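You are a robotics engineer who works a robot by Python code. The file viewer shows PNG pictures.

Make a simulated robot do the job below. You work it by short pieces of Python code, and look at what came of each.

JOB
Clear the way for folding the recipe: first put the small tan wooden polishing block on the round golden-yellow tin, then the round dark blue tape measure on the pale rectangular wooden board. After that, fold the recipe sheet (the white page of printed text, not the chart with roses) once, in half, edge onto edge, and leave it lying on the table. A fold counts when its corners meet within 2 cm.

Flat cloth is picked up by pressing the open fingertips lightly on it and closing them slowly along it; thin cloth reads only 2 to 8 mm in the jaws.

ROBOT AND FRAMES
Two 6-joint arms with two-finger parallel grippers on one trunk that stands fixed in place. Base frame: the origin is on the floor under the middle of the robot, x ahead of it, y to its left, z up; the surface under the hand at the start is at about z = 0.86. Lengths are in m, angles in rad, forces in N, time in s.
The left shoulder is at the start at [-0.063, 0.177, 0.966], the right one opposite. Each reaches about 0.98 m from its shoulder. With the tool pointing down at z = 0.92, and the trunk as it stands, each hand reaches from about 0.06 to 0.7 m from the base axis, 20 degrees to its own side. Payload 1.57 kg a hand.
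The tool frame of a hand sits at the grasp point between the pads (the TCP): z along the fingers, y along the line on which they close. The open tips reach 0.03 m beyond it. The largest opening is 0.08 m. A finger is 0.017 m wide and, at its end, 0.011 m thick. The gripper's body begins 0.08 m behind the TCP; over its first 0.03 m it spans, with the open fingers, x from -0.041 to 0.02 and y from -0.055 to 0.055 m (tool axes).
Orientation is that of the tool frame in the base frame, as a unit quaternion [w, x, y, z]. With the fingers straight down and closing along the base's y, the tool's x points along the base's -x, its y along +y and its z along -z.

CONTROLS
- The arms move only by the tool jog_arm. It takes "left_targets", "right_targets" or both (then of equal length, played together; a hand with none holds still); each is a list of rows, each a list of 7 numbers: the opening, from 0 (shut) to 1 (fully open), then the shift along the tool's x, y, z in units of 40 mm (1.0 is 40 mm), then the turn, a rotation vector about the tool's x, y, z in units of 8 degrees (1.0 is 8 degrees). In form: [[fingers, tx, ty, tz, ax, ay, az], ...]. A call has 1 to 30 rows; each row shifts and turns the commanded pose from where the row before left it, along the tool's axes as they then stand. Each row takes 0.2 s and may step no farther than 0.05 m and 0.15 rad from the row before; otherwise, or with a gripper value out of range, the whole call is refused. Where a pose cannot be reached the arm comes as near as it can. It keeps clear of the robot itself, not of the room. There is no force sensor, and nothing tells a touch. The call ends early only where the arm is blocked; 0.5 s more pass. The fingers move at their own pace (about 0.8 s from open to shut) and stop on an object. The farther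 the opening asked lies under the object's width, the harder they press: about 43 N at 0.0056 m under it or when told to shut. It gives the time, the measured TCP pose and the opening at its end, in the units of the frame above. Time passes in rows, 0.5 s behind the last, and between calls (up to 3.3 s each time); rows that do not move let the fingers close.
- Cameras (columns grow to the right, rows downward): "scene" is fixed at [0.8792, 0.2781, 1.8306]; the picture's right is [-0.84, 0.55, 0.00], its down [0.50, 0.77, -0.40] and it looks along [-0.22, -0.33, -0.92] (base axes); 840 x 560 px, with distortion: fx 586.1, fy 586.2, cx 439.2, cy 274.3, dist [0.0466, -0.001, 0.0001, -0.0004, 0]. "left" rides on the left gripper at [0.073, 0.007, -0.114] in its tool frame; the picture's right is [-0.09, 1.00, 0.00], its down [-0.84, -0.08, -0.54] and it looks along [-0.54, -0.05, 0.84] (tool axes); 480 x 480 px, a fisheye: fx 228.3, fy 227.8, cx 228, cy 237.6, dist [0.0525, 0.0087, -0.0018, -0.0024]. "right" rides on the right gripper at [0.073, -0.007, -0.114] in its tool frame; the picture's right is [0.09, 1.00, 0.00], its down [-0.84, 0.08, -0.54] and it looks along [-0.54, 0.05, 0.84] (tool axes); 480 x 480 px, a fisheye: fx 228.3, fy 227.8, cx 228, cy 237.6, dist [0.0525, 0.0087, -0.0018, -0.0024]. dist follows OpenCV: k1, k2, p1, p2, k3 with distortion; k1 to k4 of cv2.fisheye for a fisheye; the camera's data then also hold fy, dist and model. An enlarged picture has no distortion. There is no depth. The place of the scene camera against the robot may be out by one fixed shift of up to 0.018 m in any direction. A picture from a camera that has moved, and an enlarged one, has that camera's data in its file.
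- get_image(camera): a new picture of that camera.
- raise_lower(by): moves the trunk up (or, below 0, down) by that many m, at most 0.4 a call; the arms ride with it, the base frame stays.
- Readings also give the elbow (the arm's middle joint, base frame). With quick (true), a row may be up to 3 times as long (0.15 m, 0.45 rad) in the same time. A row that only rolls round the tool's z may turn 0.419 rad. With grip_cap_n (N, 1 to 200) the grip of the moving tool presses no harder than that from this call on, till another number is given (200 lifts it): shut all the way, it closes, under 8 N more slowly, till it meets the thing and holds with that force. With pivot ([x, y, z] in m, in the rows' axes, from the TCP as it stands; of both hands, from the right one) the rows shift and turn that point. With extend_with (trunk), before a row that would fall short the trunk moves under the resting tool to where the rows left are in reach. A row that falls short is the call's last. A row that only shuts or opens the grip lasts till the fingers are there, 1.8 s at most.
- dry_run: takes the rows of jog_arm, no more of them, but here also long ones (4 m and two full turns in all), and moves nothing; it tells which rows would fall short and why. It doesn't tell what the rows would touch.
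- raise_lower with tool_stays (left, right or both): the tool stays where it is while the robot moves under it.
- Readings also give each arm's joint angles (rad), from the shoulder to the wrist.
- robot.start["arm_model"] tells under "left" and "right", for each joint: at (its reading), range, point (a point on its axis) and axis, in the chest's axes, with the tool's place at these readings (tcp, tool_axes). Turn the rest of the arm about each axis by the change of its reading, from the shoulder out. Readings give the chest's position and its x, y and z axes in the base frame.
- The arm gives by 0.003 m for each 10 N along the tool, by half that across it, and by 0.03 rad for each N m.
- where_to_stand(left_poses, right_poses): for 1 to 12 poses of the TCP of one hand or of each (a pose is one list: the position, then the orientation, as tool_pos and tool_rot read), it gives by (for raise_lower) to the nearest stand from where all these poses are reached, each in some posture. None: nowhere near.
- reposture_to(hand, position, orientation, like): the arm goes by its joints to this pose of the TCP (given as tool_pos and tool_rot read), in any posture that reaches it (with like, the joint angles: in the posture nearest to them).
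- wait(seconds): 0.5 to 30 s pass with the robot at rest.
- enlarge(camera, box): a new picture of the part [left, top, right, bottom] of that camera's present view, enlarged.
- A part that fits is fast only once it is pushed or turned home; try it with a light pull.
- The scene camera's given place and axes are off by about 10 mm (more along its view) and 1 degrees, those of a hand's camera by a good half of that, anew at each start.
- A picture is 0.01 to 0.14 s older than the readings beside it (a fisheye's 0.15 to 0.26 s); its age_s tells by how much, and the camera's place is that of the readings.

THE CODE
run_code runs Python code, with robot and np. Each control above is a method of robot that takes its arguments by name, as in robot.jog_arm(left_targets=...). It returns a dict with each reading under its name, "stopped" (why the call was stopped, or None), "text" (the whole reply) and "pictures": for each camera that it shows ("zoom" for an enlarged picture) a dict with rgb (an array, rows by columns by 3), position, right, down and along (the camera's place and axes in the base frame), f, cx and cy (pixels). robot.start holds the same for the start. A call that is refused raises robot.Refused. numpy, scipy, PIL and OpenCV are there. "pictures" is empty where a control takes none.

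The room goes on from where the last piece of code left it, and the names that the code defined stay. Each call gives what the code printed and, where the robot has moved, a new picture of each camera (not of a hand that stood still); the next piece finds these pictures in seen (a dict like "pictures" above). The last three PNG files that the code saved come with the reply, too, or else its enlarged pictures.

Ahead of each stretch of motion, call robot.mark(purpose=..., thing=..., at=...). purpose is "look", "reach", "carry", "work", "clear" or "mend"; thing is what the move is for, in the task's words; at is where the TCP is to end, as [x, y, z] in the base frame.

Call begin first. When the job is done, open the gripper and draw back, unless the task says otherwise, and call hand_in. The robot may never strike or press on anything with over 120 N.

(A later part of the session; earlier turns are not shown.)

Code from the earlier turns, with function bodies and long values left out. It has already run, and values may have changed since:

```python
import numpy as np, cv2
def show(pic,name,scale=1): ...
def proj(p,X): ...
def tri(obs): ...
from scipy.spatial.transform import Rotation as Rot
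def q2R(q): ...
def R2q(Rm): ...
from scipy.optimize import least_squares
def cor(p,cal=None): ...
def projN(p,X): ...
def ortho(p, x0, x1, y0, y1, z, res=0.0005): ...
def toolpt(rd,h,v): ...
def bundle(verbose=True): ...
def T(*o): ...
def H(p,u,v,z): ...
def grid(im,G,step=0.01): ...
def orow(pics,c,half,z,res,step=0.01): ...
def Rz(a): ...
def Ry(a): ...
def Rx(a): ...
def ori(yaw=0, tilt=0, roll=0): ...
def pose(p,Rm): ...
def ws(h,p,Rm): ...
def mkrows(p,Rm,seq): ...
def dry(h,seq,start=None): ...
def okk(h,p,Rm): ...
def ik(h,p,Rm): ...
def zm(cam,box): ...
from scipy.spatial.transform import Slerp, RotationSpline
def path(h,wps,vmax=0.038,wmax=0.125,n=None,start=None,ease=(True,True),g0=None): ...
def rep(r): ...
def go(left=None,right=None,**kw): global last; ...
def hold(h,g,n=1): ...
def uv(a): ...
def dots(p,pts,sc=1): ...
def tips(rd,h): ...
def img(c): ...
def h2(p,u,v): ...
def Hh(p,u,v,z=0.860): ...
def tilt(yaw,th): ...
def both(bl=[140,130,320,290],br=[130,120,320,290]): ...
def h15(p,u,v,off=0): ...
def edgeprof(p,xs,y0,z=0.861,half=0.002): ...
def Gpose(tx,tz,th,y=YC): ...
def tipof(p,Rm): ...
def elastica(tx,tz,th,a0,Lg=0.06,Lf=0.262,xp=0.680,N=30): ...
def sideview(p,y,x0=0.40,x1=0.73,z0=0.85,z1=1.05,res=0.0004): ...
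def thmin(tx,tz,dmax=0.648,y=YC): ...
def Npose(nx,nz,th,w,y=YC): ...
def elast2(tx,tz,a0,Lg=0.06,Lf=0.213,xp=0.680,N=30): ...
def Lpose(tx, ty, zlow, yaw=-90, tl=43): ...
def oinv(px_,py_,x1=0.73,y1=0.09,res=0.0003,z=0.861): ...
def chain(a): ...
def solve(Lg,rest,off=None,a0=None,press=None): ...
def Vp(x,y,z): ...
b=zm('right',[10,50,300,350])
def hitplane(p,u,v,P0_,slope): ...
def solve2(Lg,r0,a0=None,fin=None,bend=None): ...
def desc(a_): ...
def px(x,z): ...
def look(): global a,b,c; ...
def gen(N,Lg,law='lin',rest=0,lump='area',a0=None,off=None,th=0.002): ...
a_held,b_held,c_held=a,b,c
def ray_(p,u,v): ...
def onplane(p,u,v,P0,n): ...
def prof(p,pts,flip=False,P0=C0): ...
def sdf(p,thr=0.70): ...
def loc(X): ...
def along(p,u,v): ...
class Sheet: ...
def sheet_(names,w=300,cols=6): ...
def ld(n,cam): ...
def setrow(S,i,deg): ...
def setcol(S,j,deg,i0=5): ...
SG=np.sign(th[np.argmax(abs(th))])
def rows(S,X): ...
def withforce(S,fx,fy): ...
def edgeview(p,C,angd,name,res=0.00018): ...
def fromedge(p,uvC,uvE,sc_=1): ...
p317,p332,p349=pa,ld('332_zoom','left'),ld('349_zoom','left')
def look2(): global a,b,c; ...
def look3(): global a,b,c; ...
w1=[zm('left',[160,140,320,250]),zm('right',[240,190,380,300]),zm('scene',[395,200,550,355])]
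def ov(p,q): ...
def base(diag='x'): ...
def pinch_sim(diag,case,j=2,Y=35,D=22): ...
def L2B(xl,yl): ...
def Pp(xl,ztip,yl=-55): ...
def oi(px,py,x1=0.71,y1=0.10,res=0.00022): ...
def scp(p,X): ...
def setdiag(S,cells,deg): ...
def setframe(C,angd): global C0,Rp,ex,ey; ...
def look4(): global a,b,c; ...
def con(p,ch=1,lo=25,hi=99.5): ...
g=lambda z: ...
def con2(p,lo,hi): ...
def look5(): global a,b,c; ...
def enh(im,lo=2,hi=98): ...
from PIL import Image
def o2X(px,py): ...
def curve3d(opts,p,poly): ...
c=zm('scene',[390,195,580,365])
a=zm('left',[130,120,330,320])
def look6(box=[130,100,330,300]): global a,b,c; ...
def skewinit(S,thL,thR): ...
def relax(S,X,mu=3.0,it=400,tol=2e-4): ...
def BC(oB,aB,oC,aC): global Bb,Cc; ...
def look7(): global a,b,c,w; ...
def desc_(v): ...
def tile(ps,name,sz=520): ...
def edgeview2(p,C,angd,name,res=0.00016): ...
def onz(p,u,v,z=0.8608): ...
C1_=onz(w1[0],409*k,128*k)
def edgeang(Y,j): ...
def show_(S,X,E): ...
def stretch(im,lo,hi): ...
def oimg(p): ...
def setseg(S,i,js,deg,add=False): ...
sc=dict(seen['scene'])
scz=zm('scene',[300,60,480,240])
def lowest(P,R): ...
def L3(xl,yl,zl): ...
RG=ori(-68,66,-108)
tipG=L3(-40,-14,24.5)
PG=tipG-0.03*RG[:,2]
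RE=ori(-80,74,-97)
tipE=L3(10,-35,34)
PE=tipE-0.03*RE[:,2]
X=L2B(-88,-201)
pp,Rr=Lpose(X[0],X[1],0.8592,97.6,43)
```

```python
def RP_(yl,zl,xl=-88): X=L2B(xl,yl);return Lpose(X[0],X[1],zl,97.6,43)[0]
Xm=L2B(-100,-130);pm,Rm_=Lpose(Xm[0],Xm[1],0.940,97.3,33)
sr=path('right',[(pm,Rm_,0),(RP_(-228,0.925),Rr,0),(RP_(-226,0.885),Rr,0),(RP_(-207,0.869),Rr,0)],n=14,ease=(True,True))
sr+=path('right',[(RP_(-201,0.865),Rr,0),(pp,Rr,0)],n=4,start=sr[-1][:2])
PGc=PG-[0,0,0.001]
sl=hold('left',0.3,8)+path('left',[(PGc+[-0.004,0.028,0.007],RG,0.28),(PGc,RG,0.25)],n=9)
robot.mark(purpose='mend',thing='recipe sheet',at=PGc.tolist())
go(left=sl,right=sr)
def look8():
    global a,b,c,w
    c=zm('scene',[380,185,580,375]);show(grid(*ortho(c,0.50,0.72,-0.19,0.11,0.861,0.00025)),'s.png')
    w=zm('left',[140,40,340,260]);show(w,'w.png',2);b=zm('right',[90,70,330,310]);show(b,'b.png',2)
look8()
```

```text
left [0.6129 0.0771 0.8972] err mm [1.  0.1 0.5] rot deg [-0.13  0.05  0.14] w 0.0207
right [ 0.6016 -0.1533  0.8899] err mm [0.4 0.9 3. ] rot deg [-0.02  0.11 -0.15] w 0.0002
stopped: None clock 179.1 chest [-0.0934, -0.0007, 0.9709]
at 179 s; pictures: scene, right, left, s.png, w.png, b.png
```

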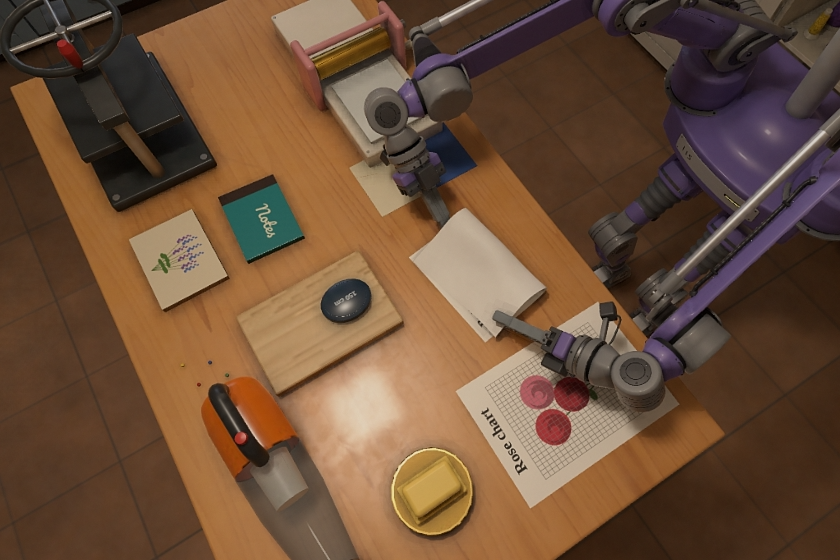

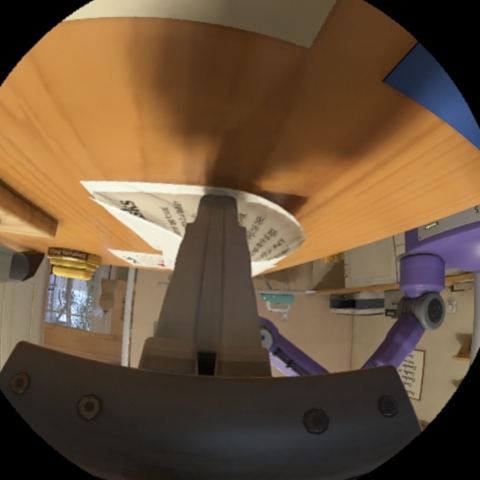

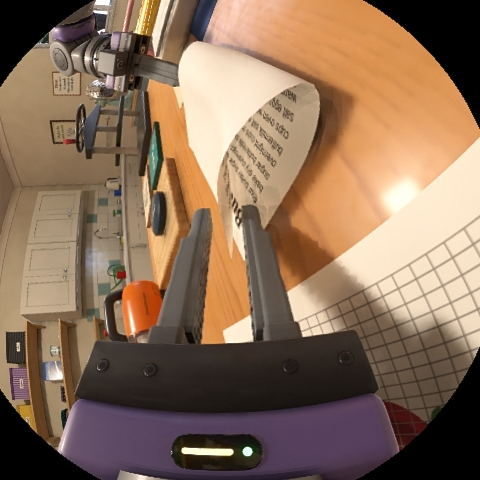

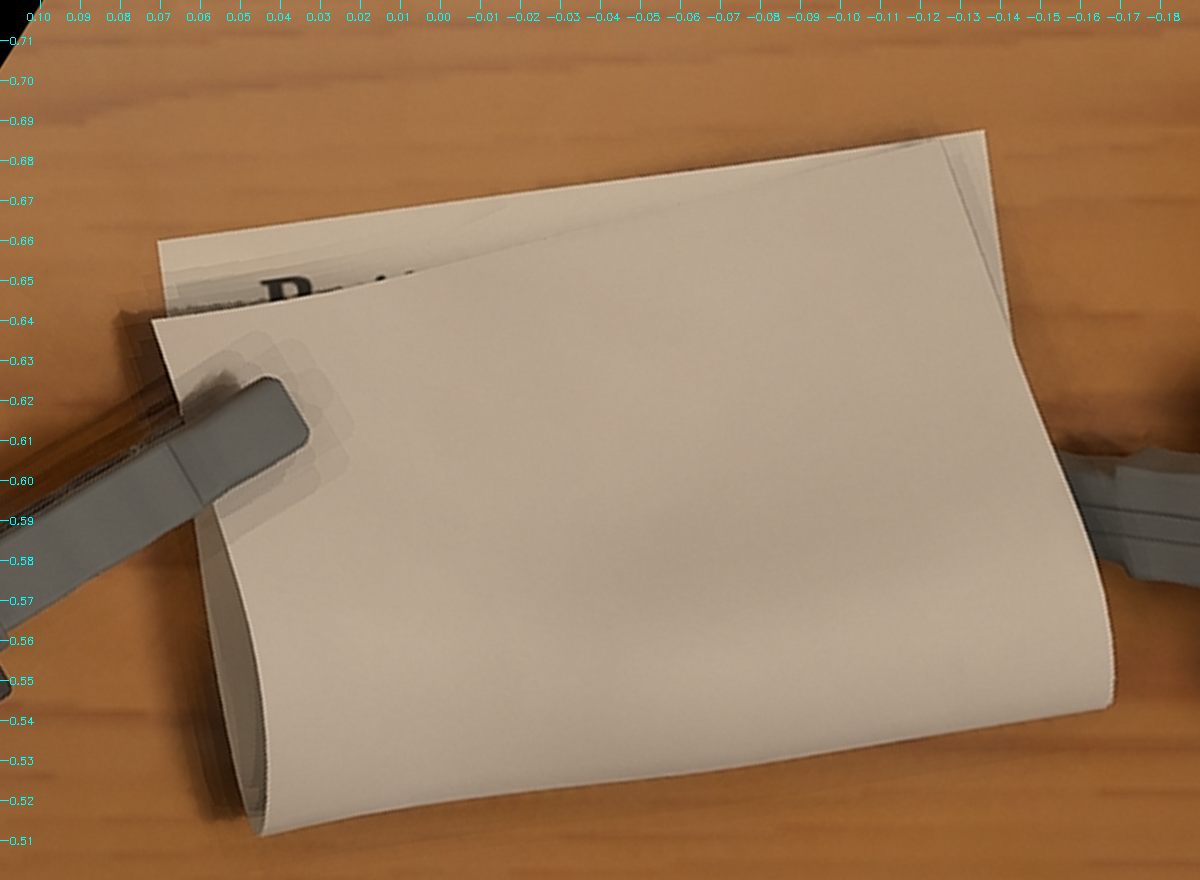

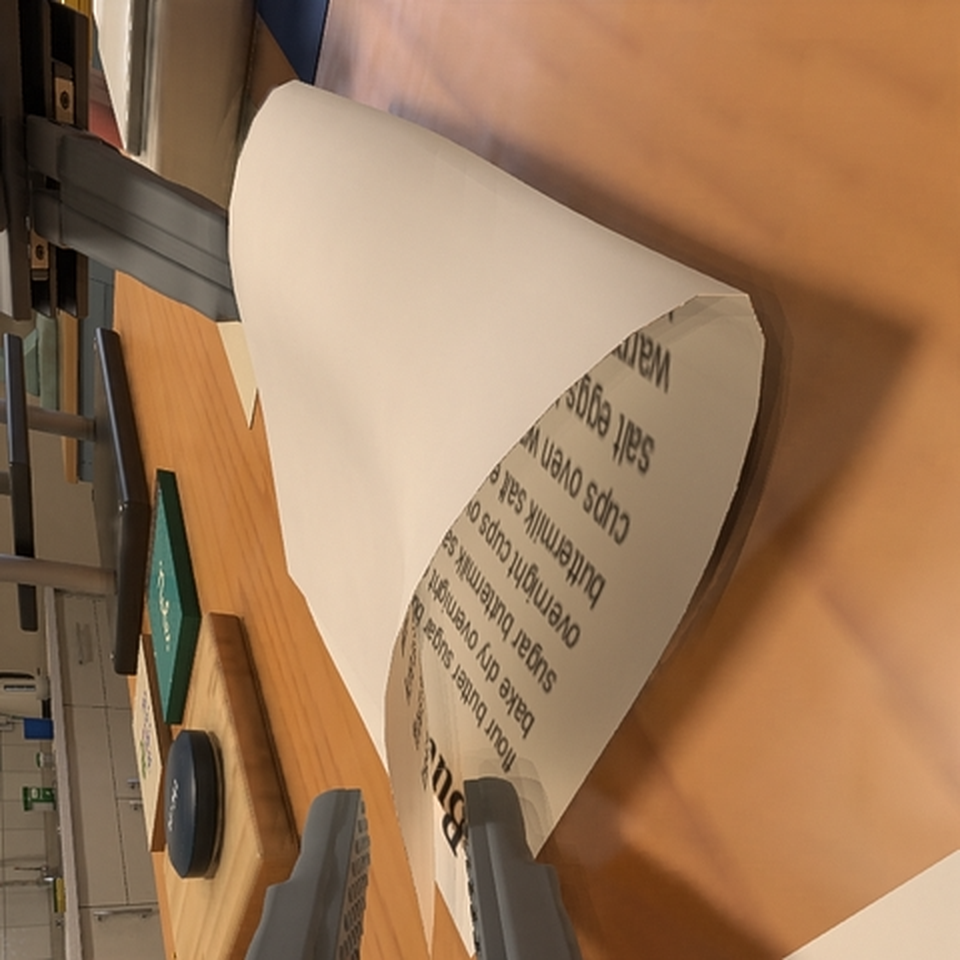

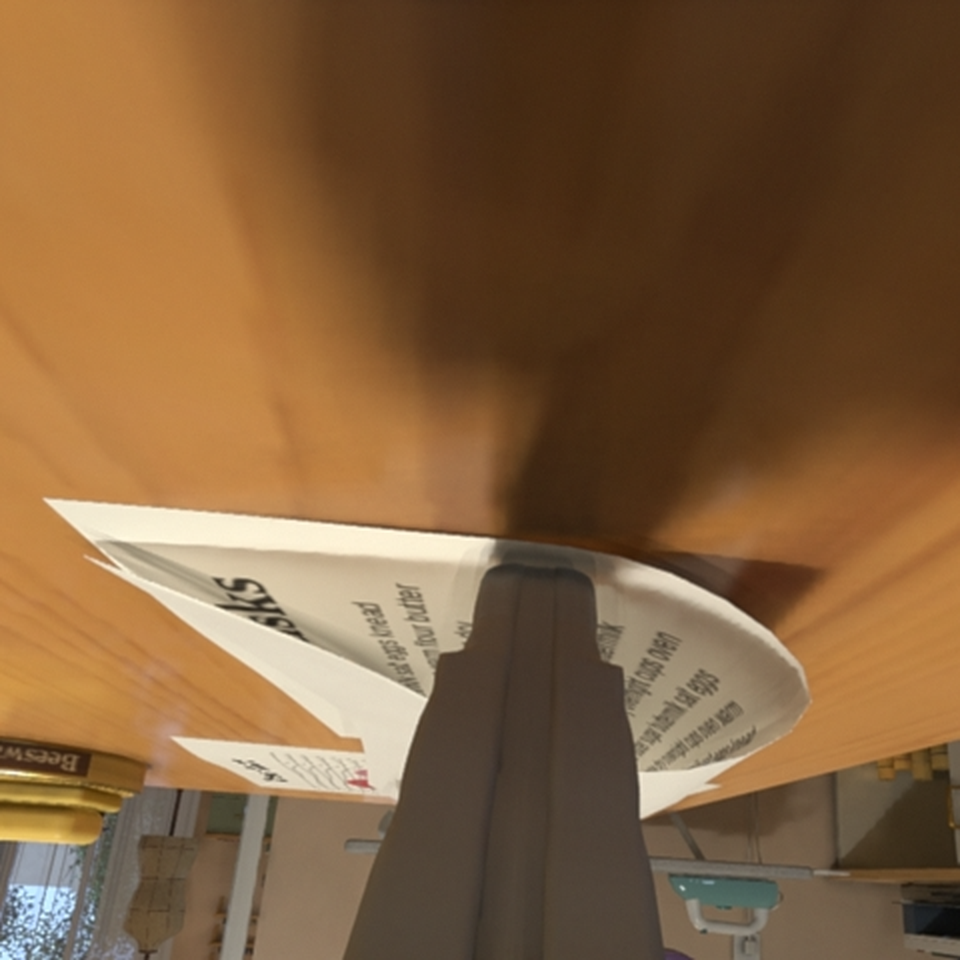

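```python
robot.mark(purpose='mend',thing='recipe sheet',at=PE.tolist())
PM=(PGc+PE)/2+[0,0,0.005];RM=Slerp([0,1],Rot.from_matrix([RG,RE]))(0.5).as_matrix()
go(left=[(PGc,RG,0.0)]+path('left',[(PM,RM,0),(PE,RE,0)],n=10,g0=0),grip_cap_n=10)
look8()
```

```text
left [0.6697 0.0667 0.9032] err mm [ 0.2  0.9 -0.1] rot deg [ 0.03  0.19 -0.29] w 0.0015
right [ 0.6015 -0.1534  0.8899] err mm [0.3 0.8 3. ] rot deg [-0.02  0.11 -0.15] w 0.0002
stopped: None clock 183.1 chest [-0.0934, -0.0007, 0.9708]
at 183 s; pictures: scene, left, s.png, w.png, b.png
```

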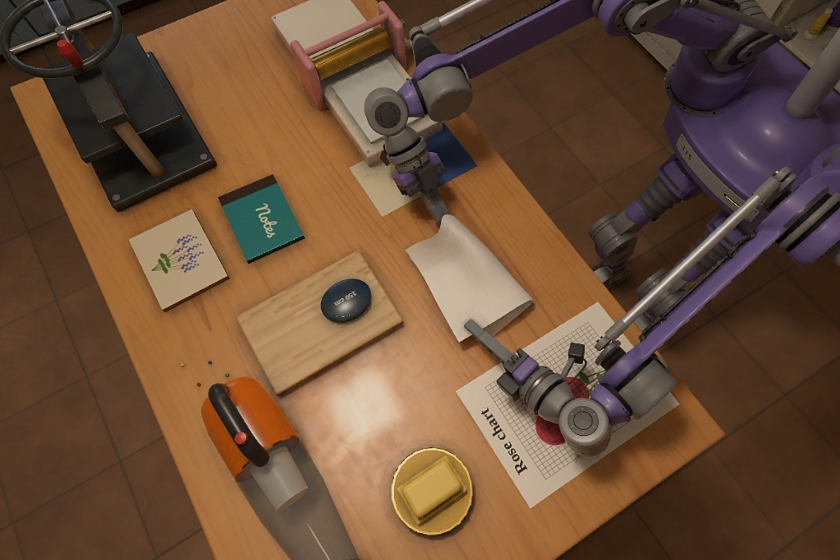

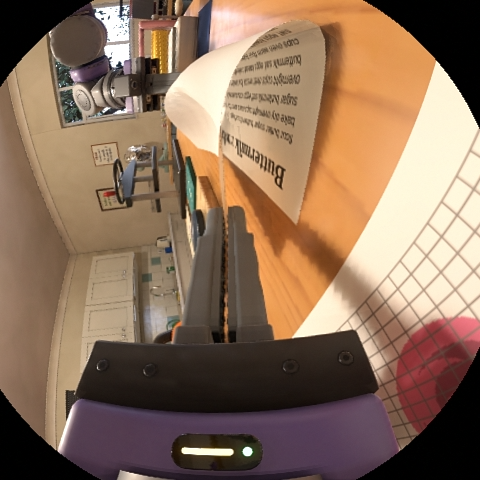

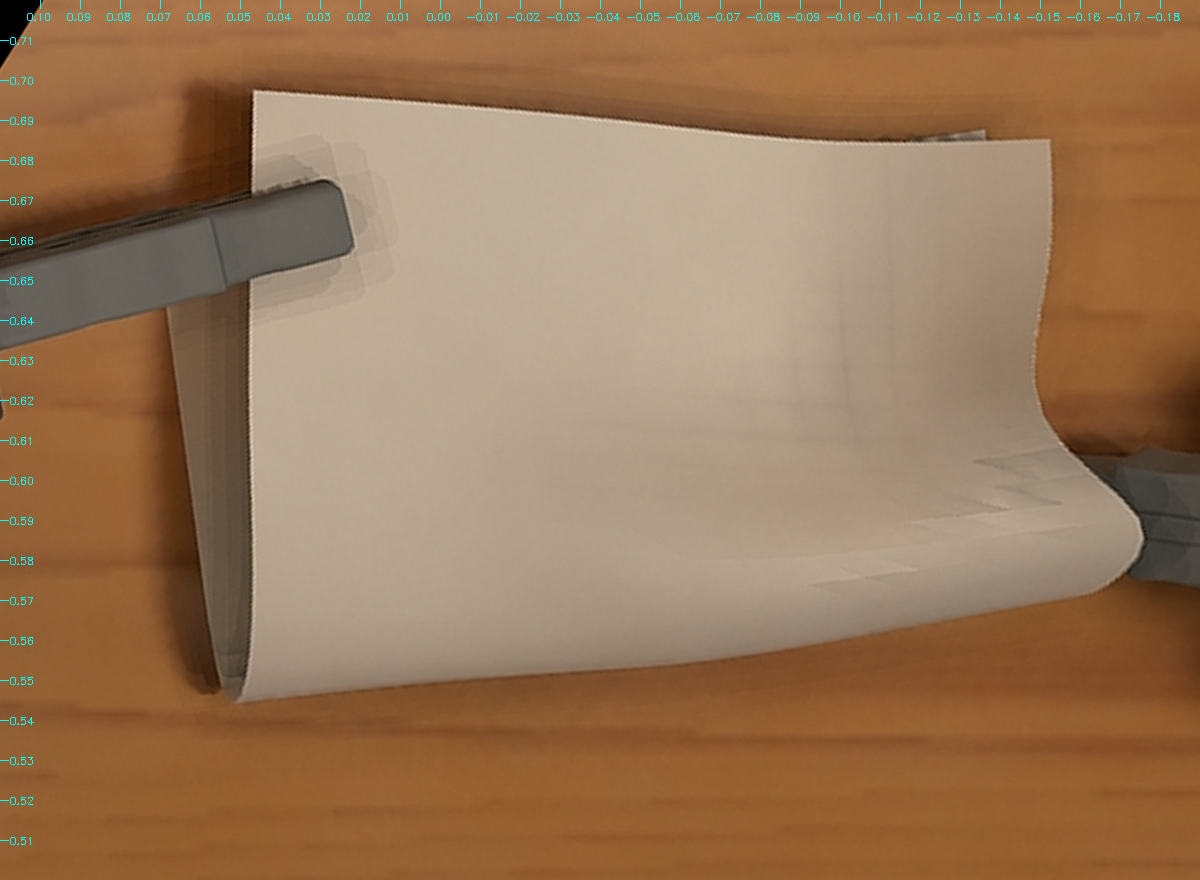

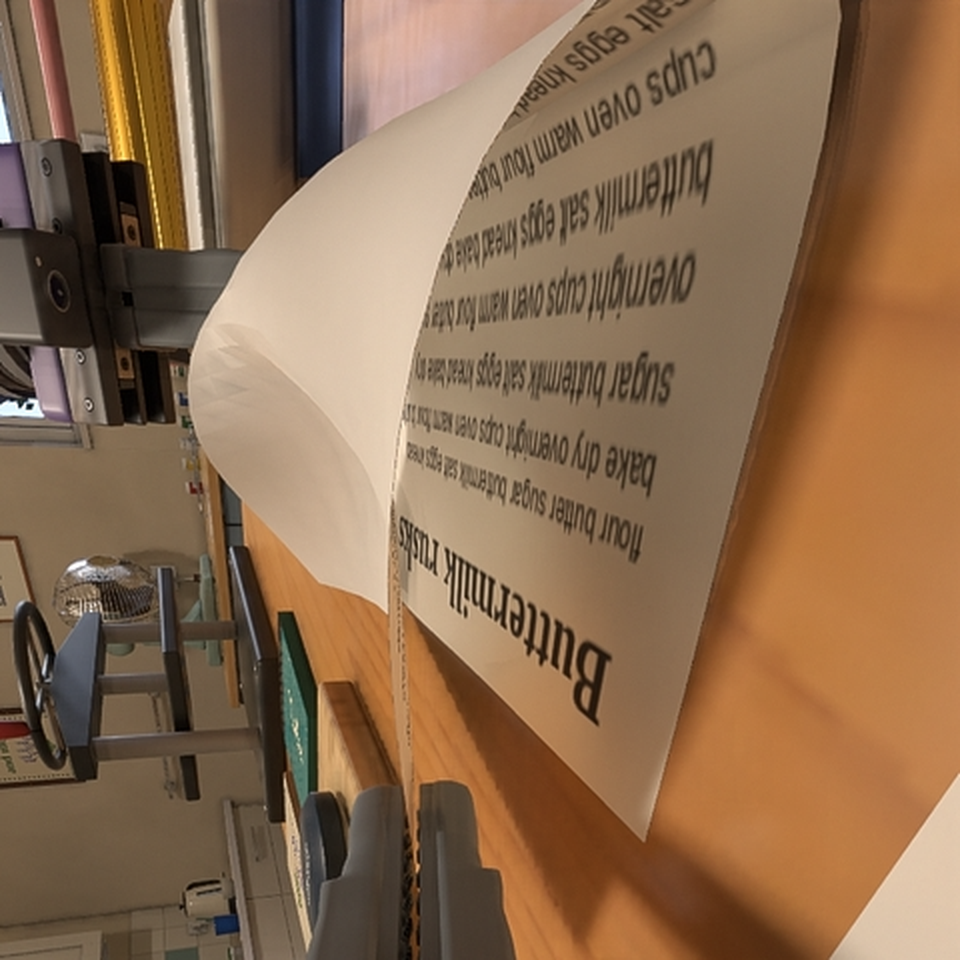

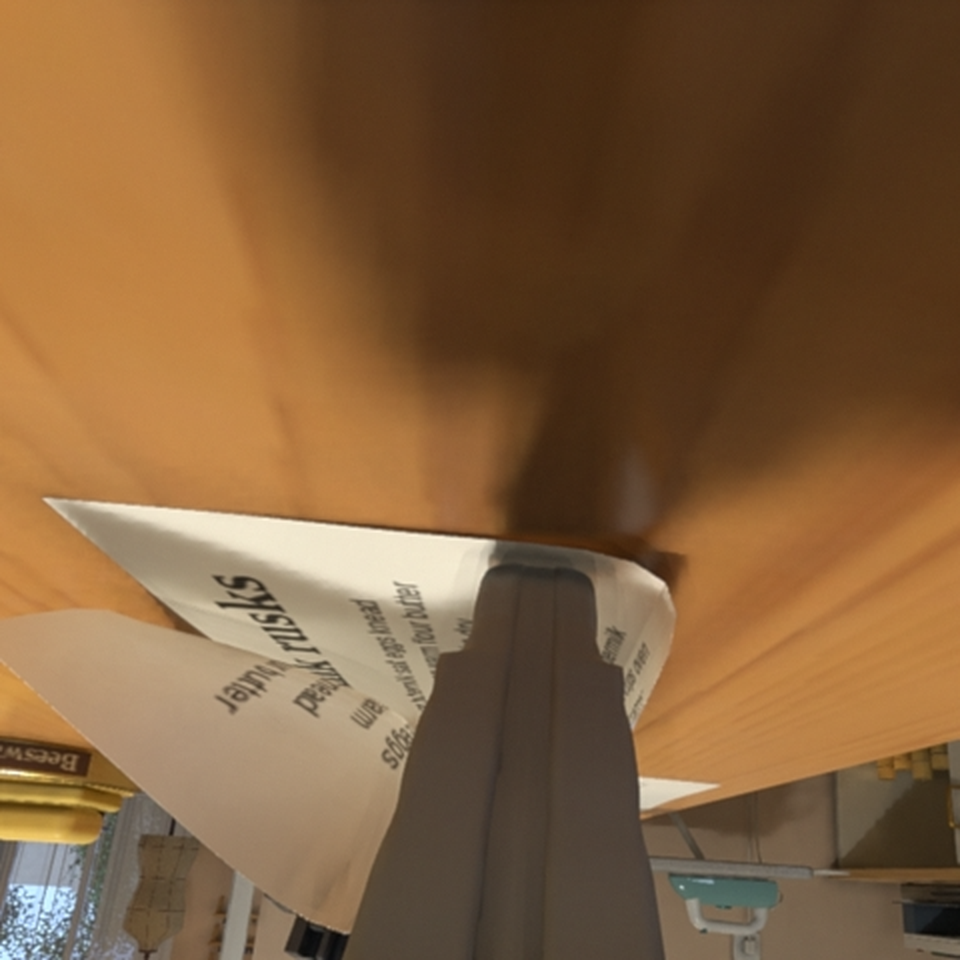

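```python
heldA=dict(b=b,c=c,w=w)
RN=ori(-73,67,-104);tipN=L3(-28,-19,23);PN=tipN-0.03*RN[:,2];print(lowest(PN,RN))
robot.mark(purpose='mend',thing='recipe sheet',at=PN.tolist())
go(left=path('left',[(PN,RN,0)],n=8)+[(PN,RN,0),(PN,RN,0.25)])
look8()
```

```text
0.8687262167998611
left [0.6274 0.0753 0.8969] err mm [0.7 0.6 1.2] rot deg [-0.11 -0.29 -0.06] w 0.0196
right [ 0.6015 -0.1535  0.8899] err mm [0.3 0.7 3. ] rot deg [-0.02  0.11 -0.15] w 0.0002
stopped: None clock 185.7 chest [-0.0935, -0.0007, 0.9708]
at 186 s; pictures: scene, left, s.png, w.png, b.png
```

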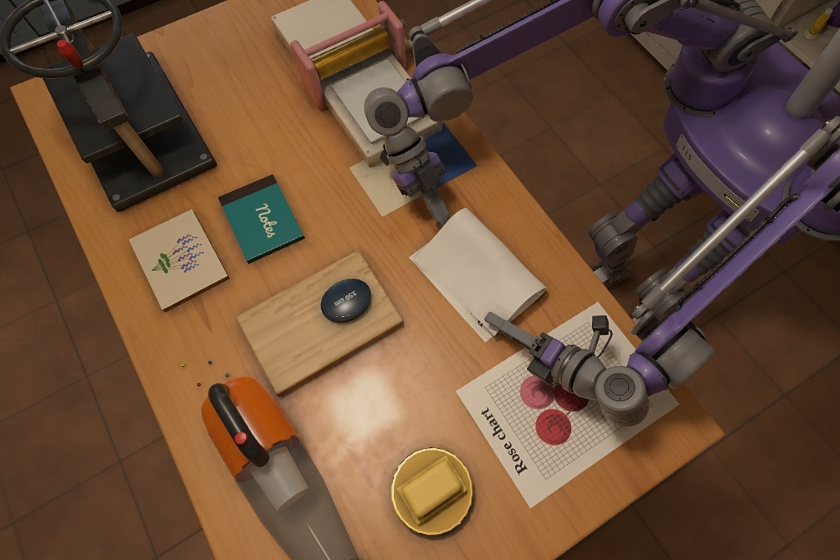

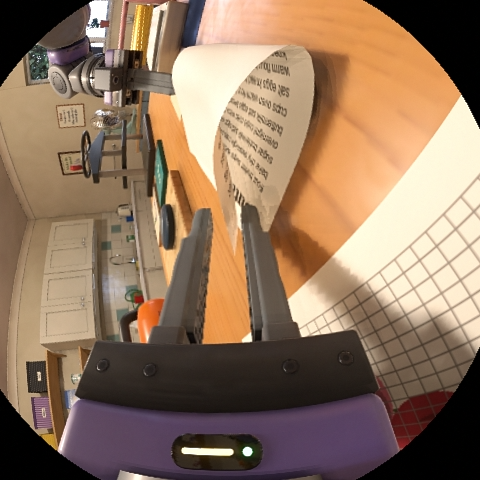

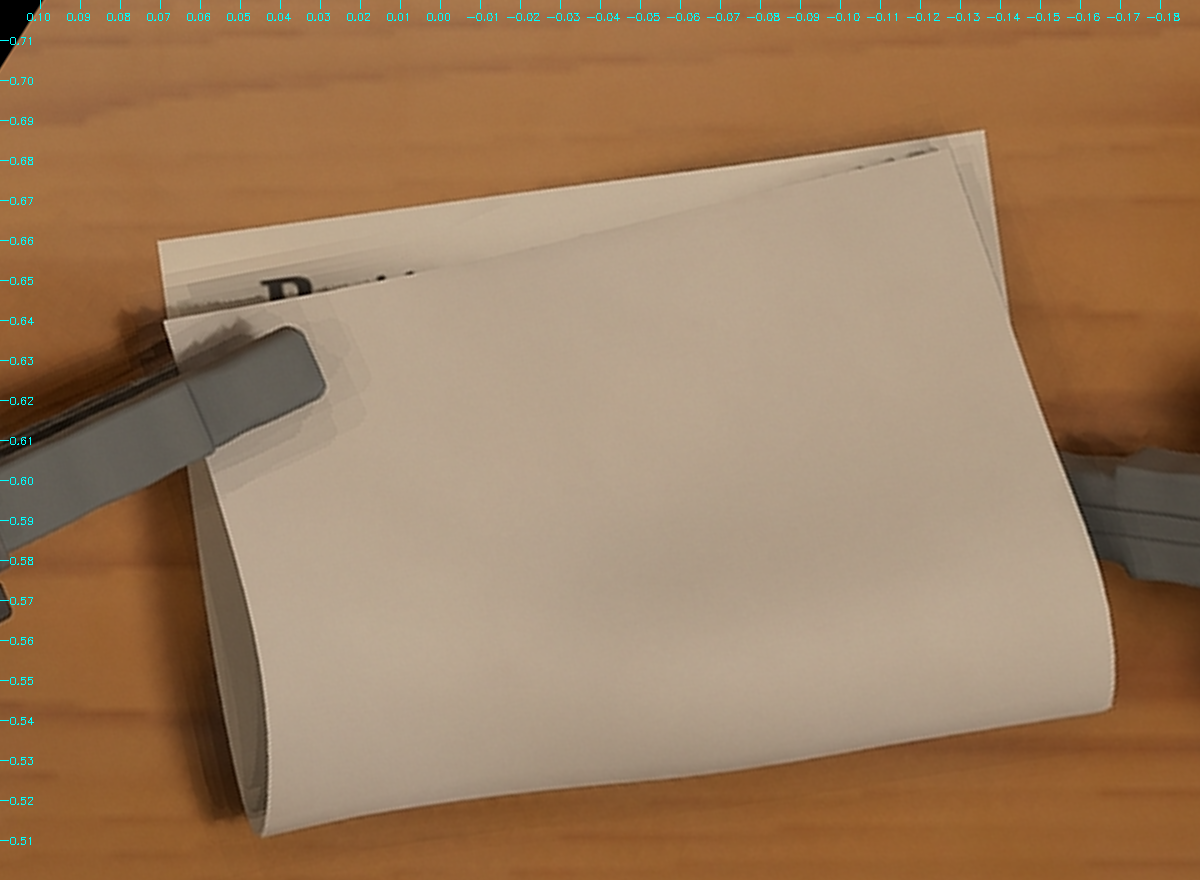

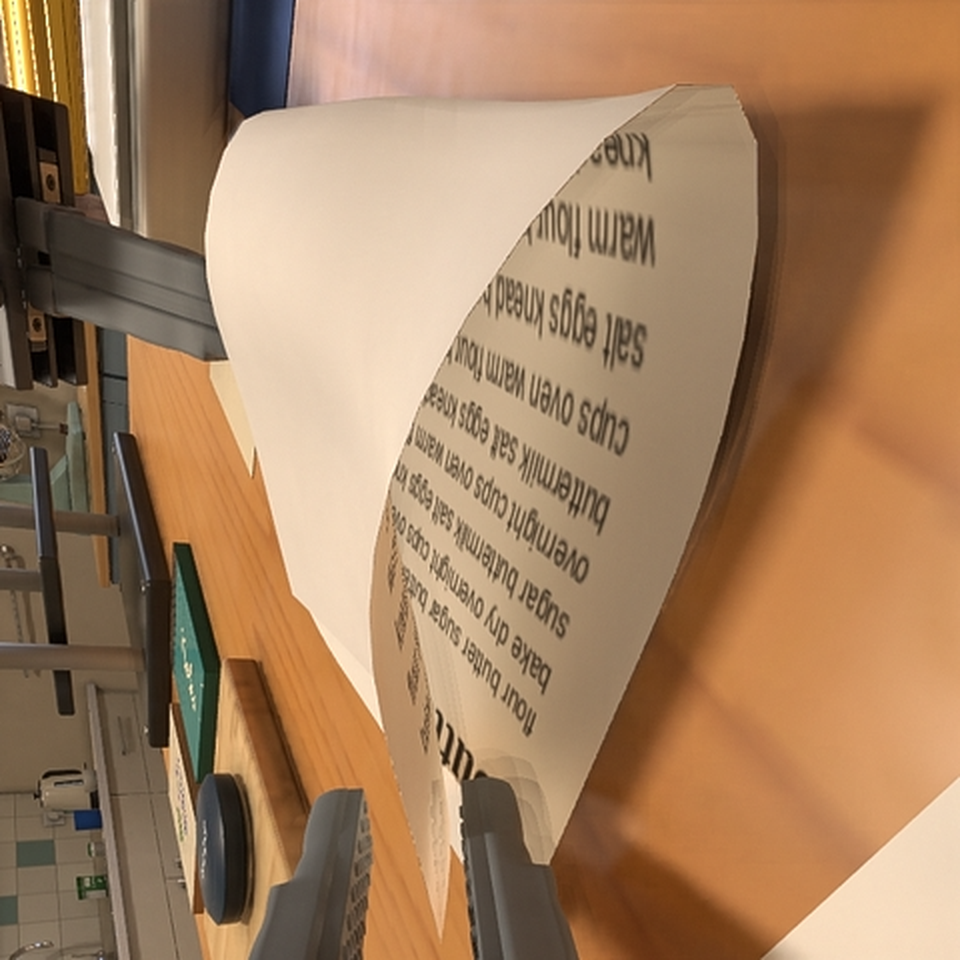

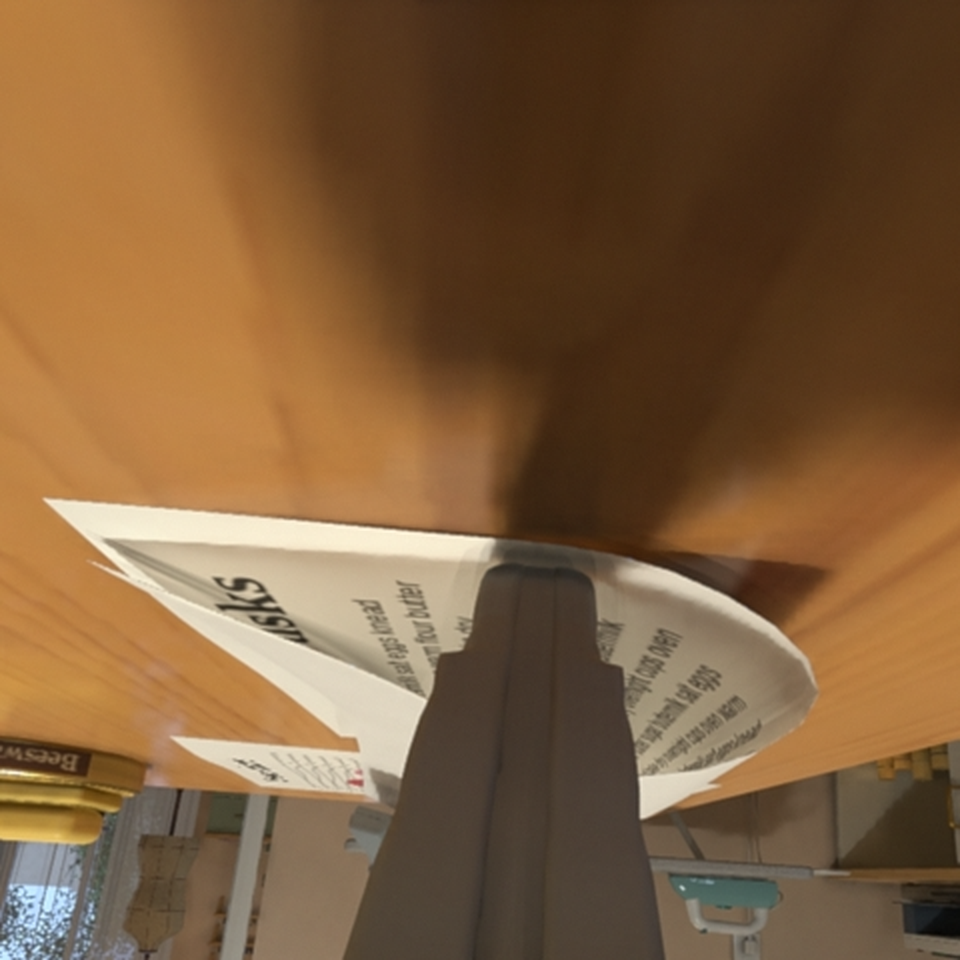

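```python
def onz2(p,u,v,X0,z=0.8608):
    o=cor(p);r=least_squares(lambda q:projN(o,np.array([q[0],q[1],z]))-[u,v],X0);return np.array([*r.x,z])
Dn=onz2(b,43/2,497/2,[0.687,-0.136]);print(Dn)
ims=[edgeview2(b,Dn,7.6,'right now'),edgeview2(w1[1],C1_+0.21*np.array([np.sin(np.radians(4)),-np.cos(np.radians(4)),0]),4.0,'right state1'),edgeview2(heldA['b'],Dn,7.6,'right pulled')]
Image.fromarray(np.vstack(ims)).save('ev.png')
ims=[edgeview2(w,np.array([0.660,0.0708,0.8608]),7.6,'left now'),edgeview2(heldA['w'],np.array([0.660,0.0708,0.8608]),7.6,'left pulled')]
Image.fromarray(np.vstack(ims)).save('ev2.png')
```

```text
[ 0.688  -0.1357  0.8608]
at 186 s; pictures: ev.png, ev2.png
```

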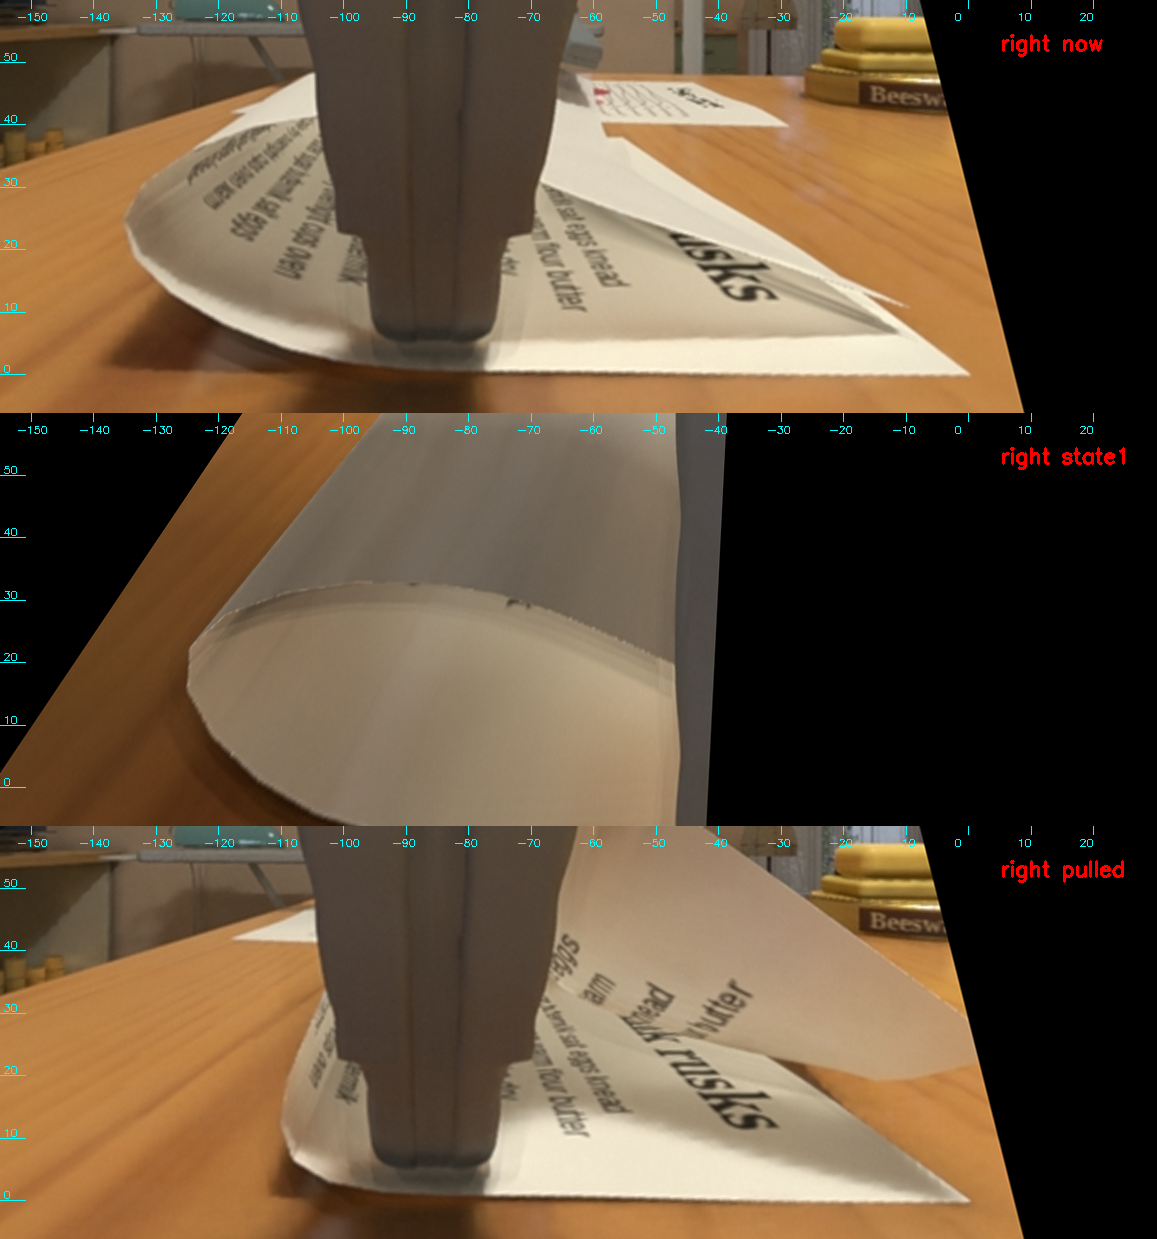

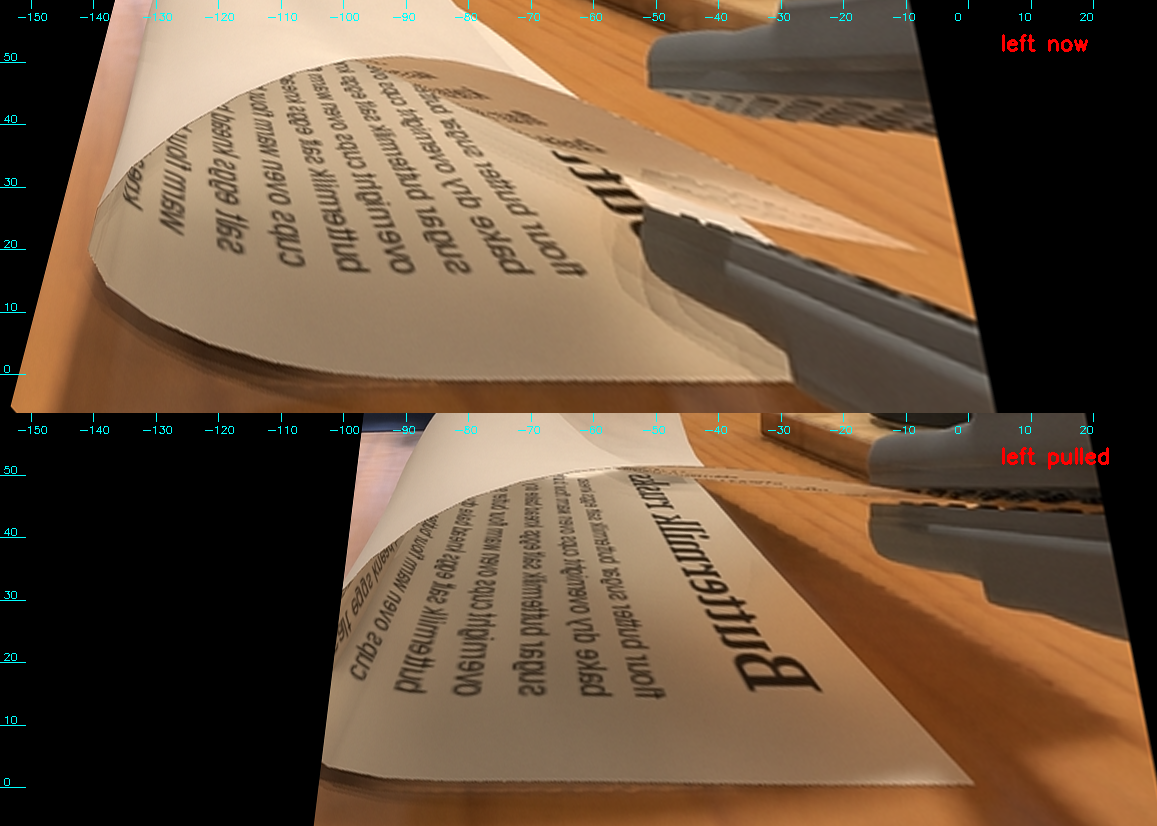

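```python
for k_ in ['a_held','b_held','c_held','c_free','a5','a6','b5','c5','a4','sz','rz','lz','sz2','l2','lfull']:
    if k_ in globals(): print(k_,desc_(globals()[k_]))
tile([a_held,b_held,c_held],'t1.png',560)
tile([p317,p332,p349],'t2.png',560)
import glob;print(sorted(glob.glob('*.png')))
```

```text
a_held pic left (480, 480, 3) pos [0.518 0.139 0.92 ]
b_held pic right (480, 480, 3) pos [ 0.596 -0.079  1.013]
c_held pic scene (564, 840, 3) pos [0.879 0.278 1.831]
c_free pic scene (564, 840, 3) pos [0.879 0.278 1.831]
a5 pic left (480, 480, 3) pos [0.6   0.245 0.992]
a6 pic left (480, 480, 3) pos [0.6   0.245 0.992]
b5 pic right (480, 480, 3) pos [ 0.556 -0.14   1.048]
c5 pic scene (564, 840, 3) pos [0.879 0.278 1.831]
a4 pic left (480, 480, 3) pos [0.558 0.134 0.969]
sz pic scene (564, 840, 3) pos [0.879 0.278 1.831]
rz pic right (480, 480, 3) pos [ 0.599 -0.082  1.059]
lz pic left (480, 480, 3) pos [0.518 0.139 0.92 ]
sz2 pic scene (564, 840, 3) pos [0.879 0.278 1.831]
l2 pic left (480, 480, 3) pos [0.573 0.168 0.964]
lfull pic left (480, 480, 3) pos [0.573 0.168 0.964]
['a.png', 'a2.png', 'a5.png', 'a6.png', 'b.png', 'c.png', 'c2.png', 'c3.png', 'e1.png', 'e2.png', 'e3.png', 'e5.png', 'e9.png', 'ev.png', 'ev2.png', 'hands.png', 'hands2.png', 'l_fing.png', 'l_sheet.png', 'l_tin.png', 'r_fing.png', 'r_sheet.png', 's.png', 's_block.png', 's_rhand.png', 's_tape.png', 's_tin.png', 't1.png', 't2.png', 't3.png', 'w.png']
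at 186 s; pictures: t1.png, t2.png
```

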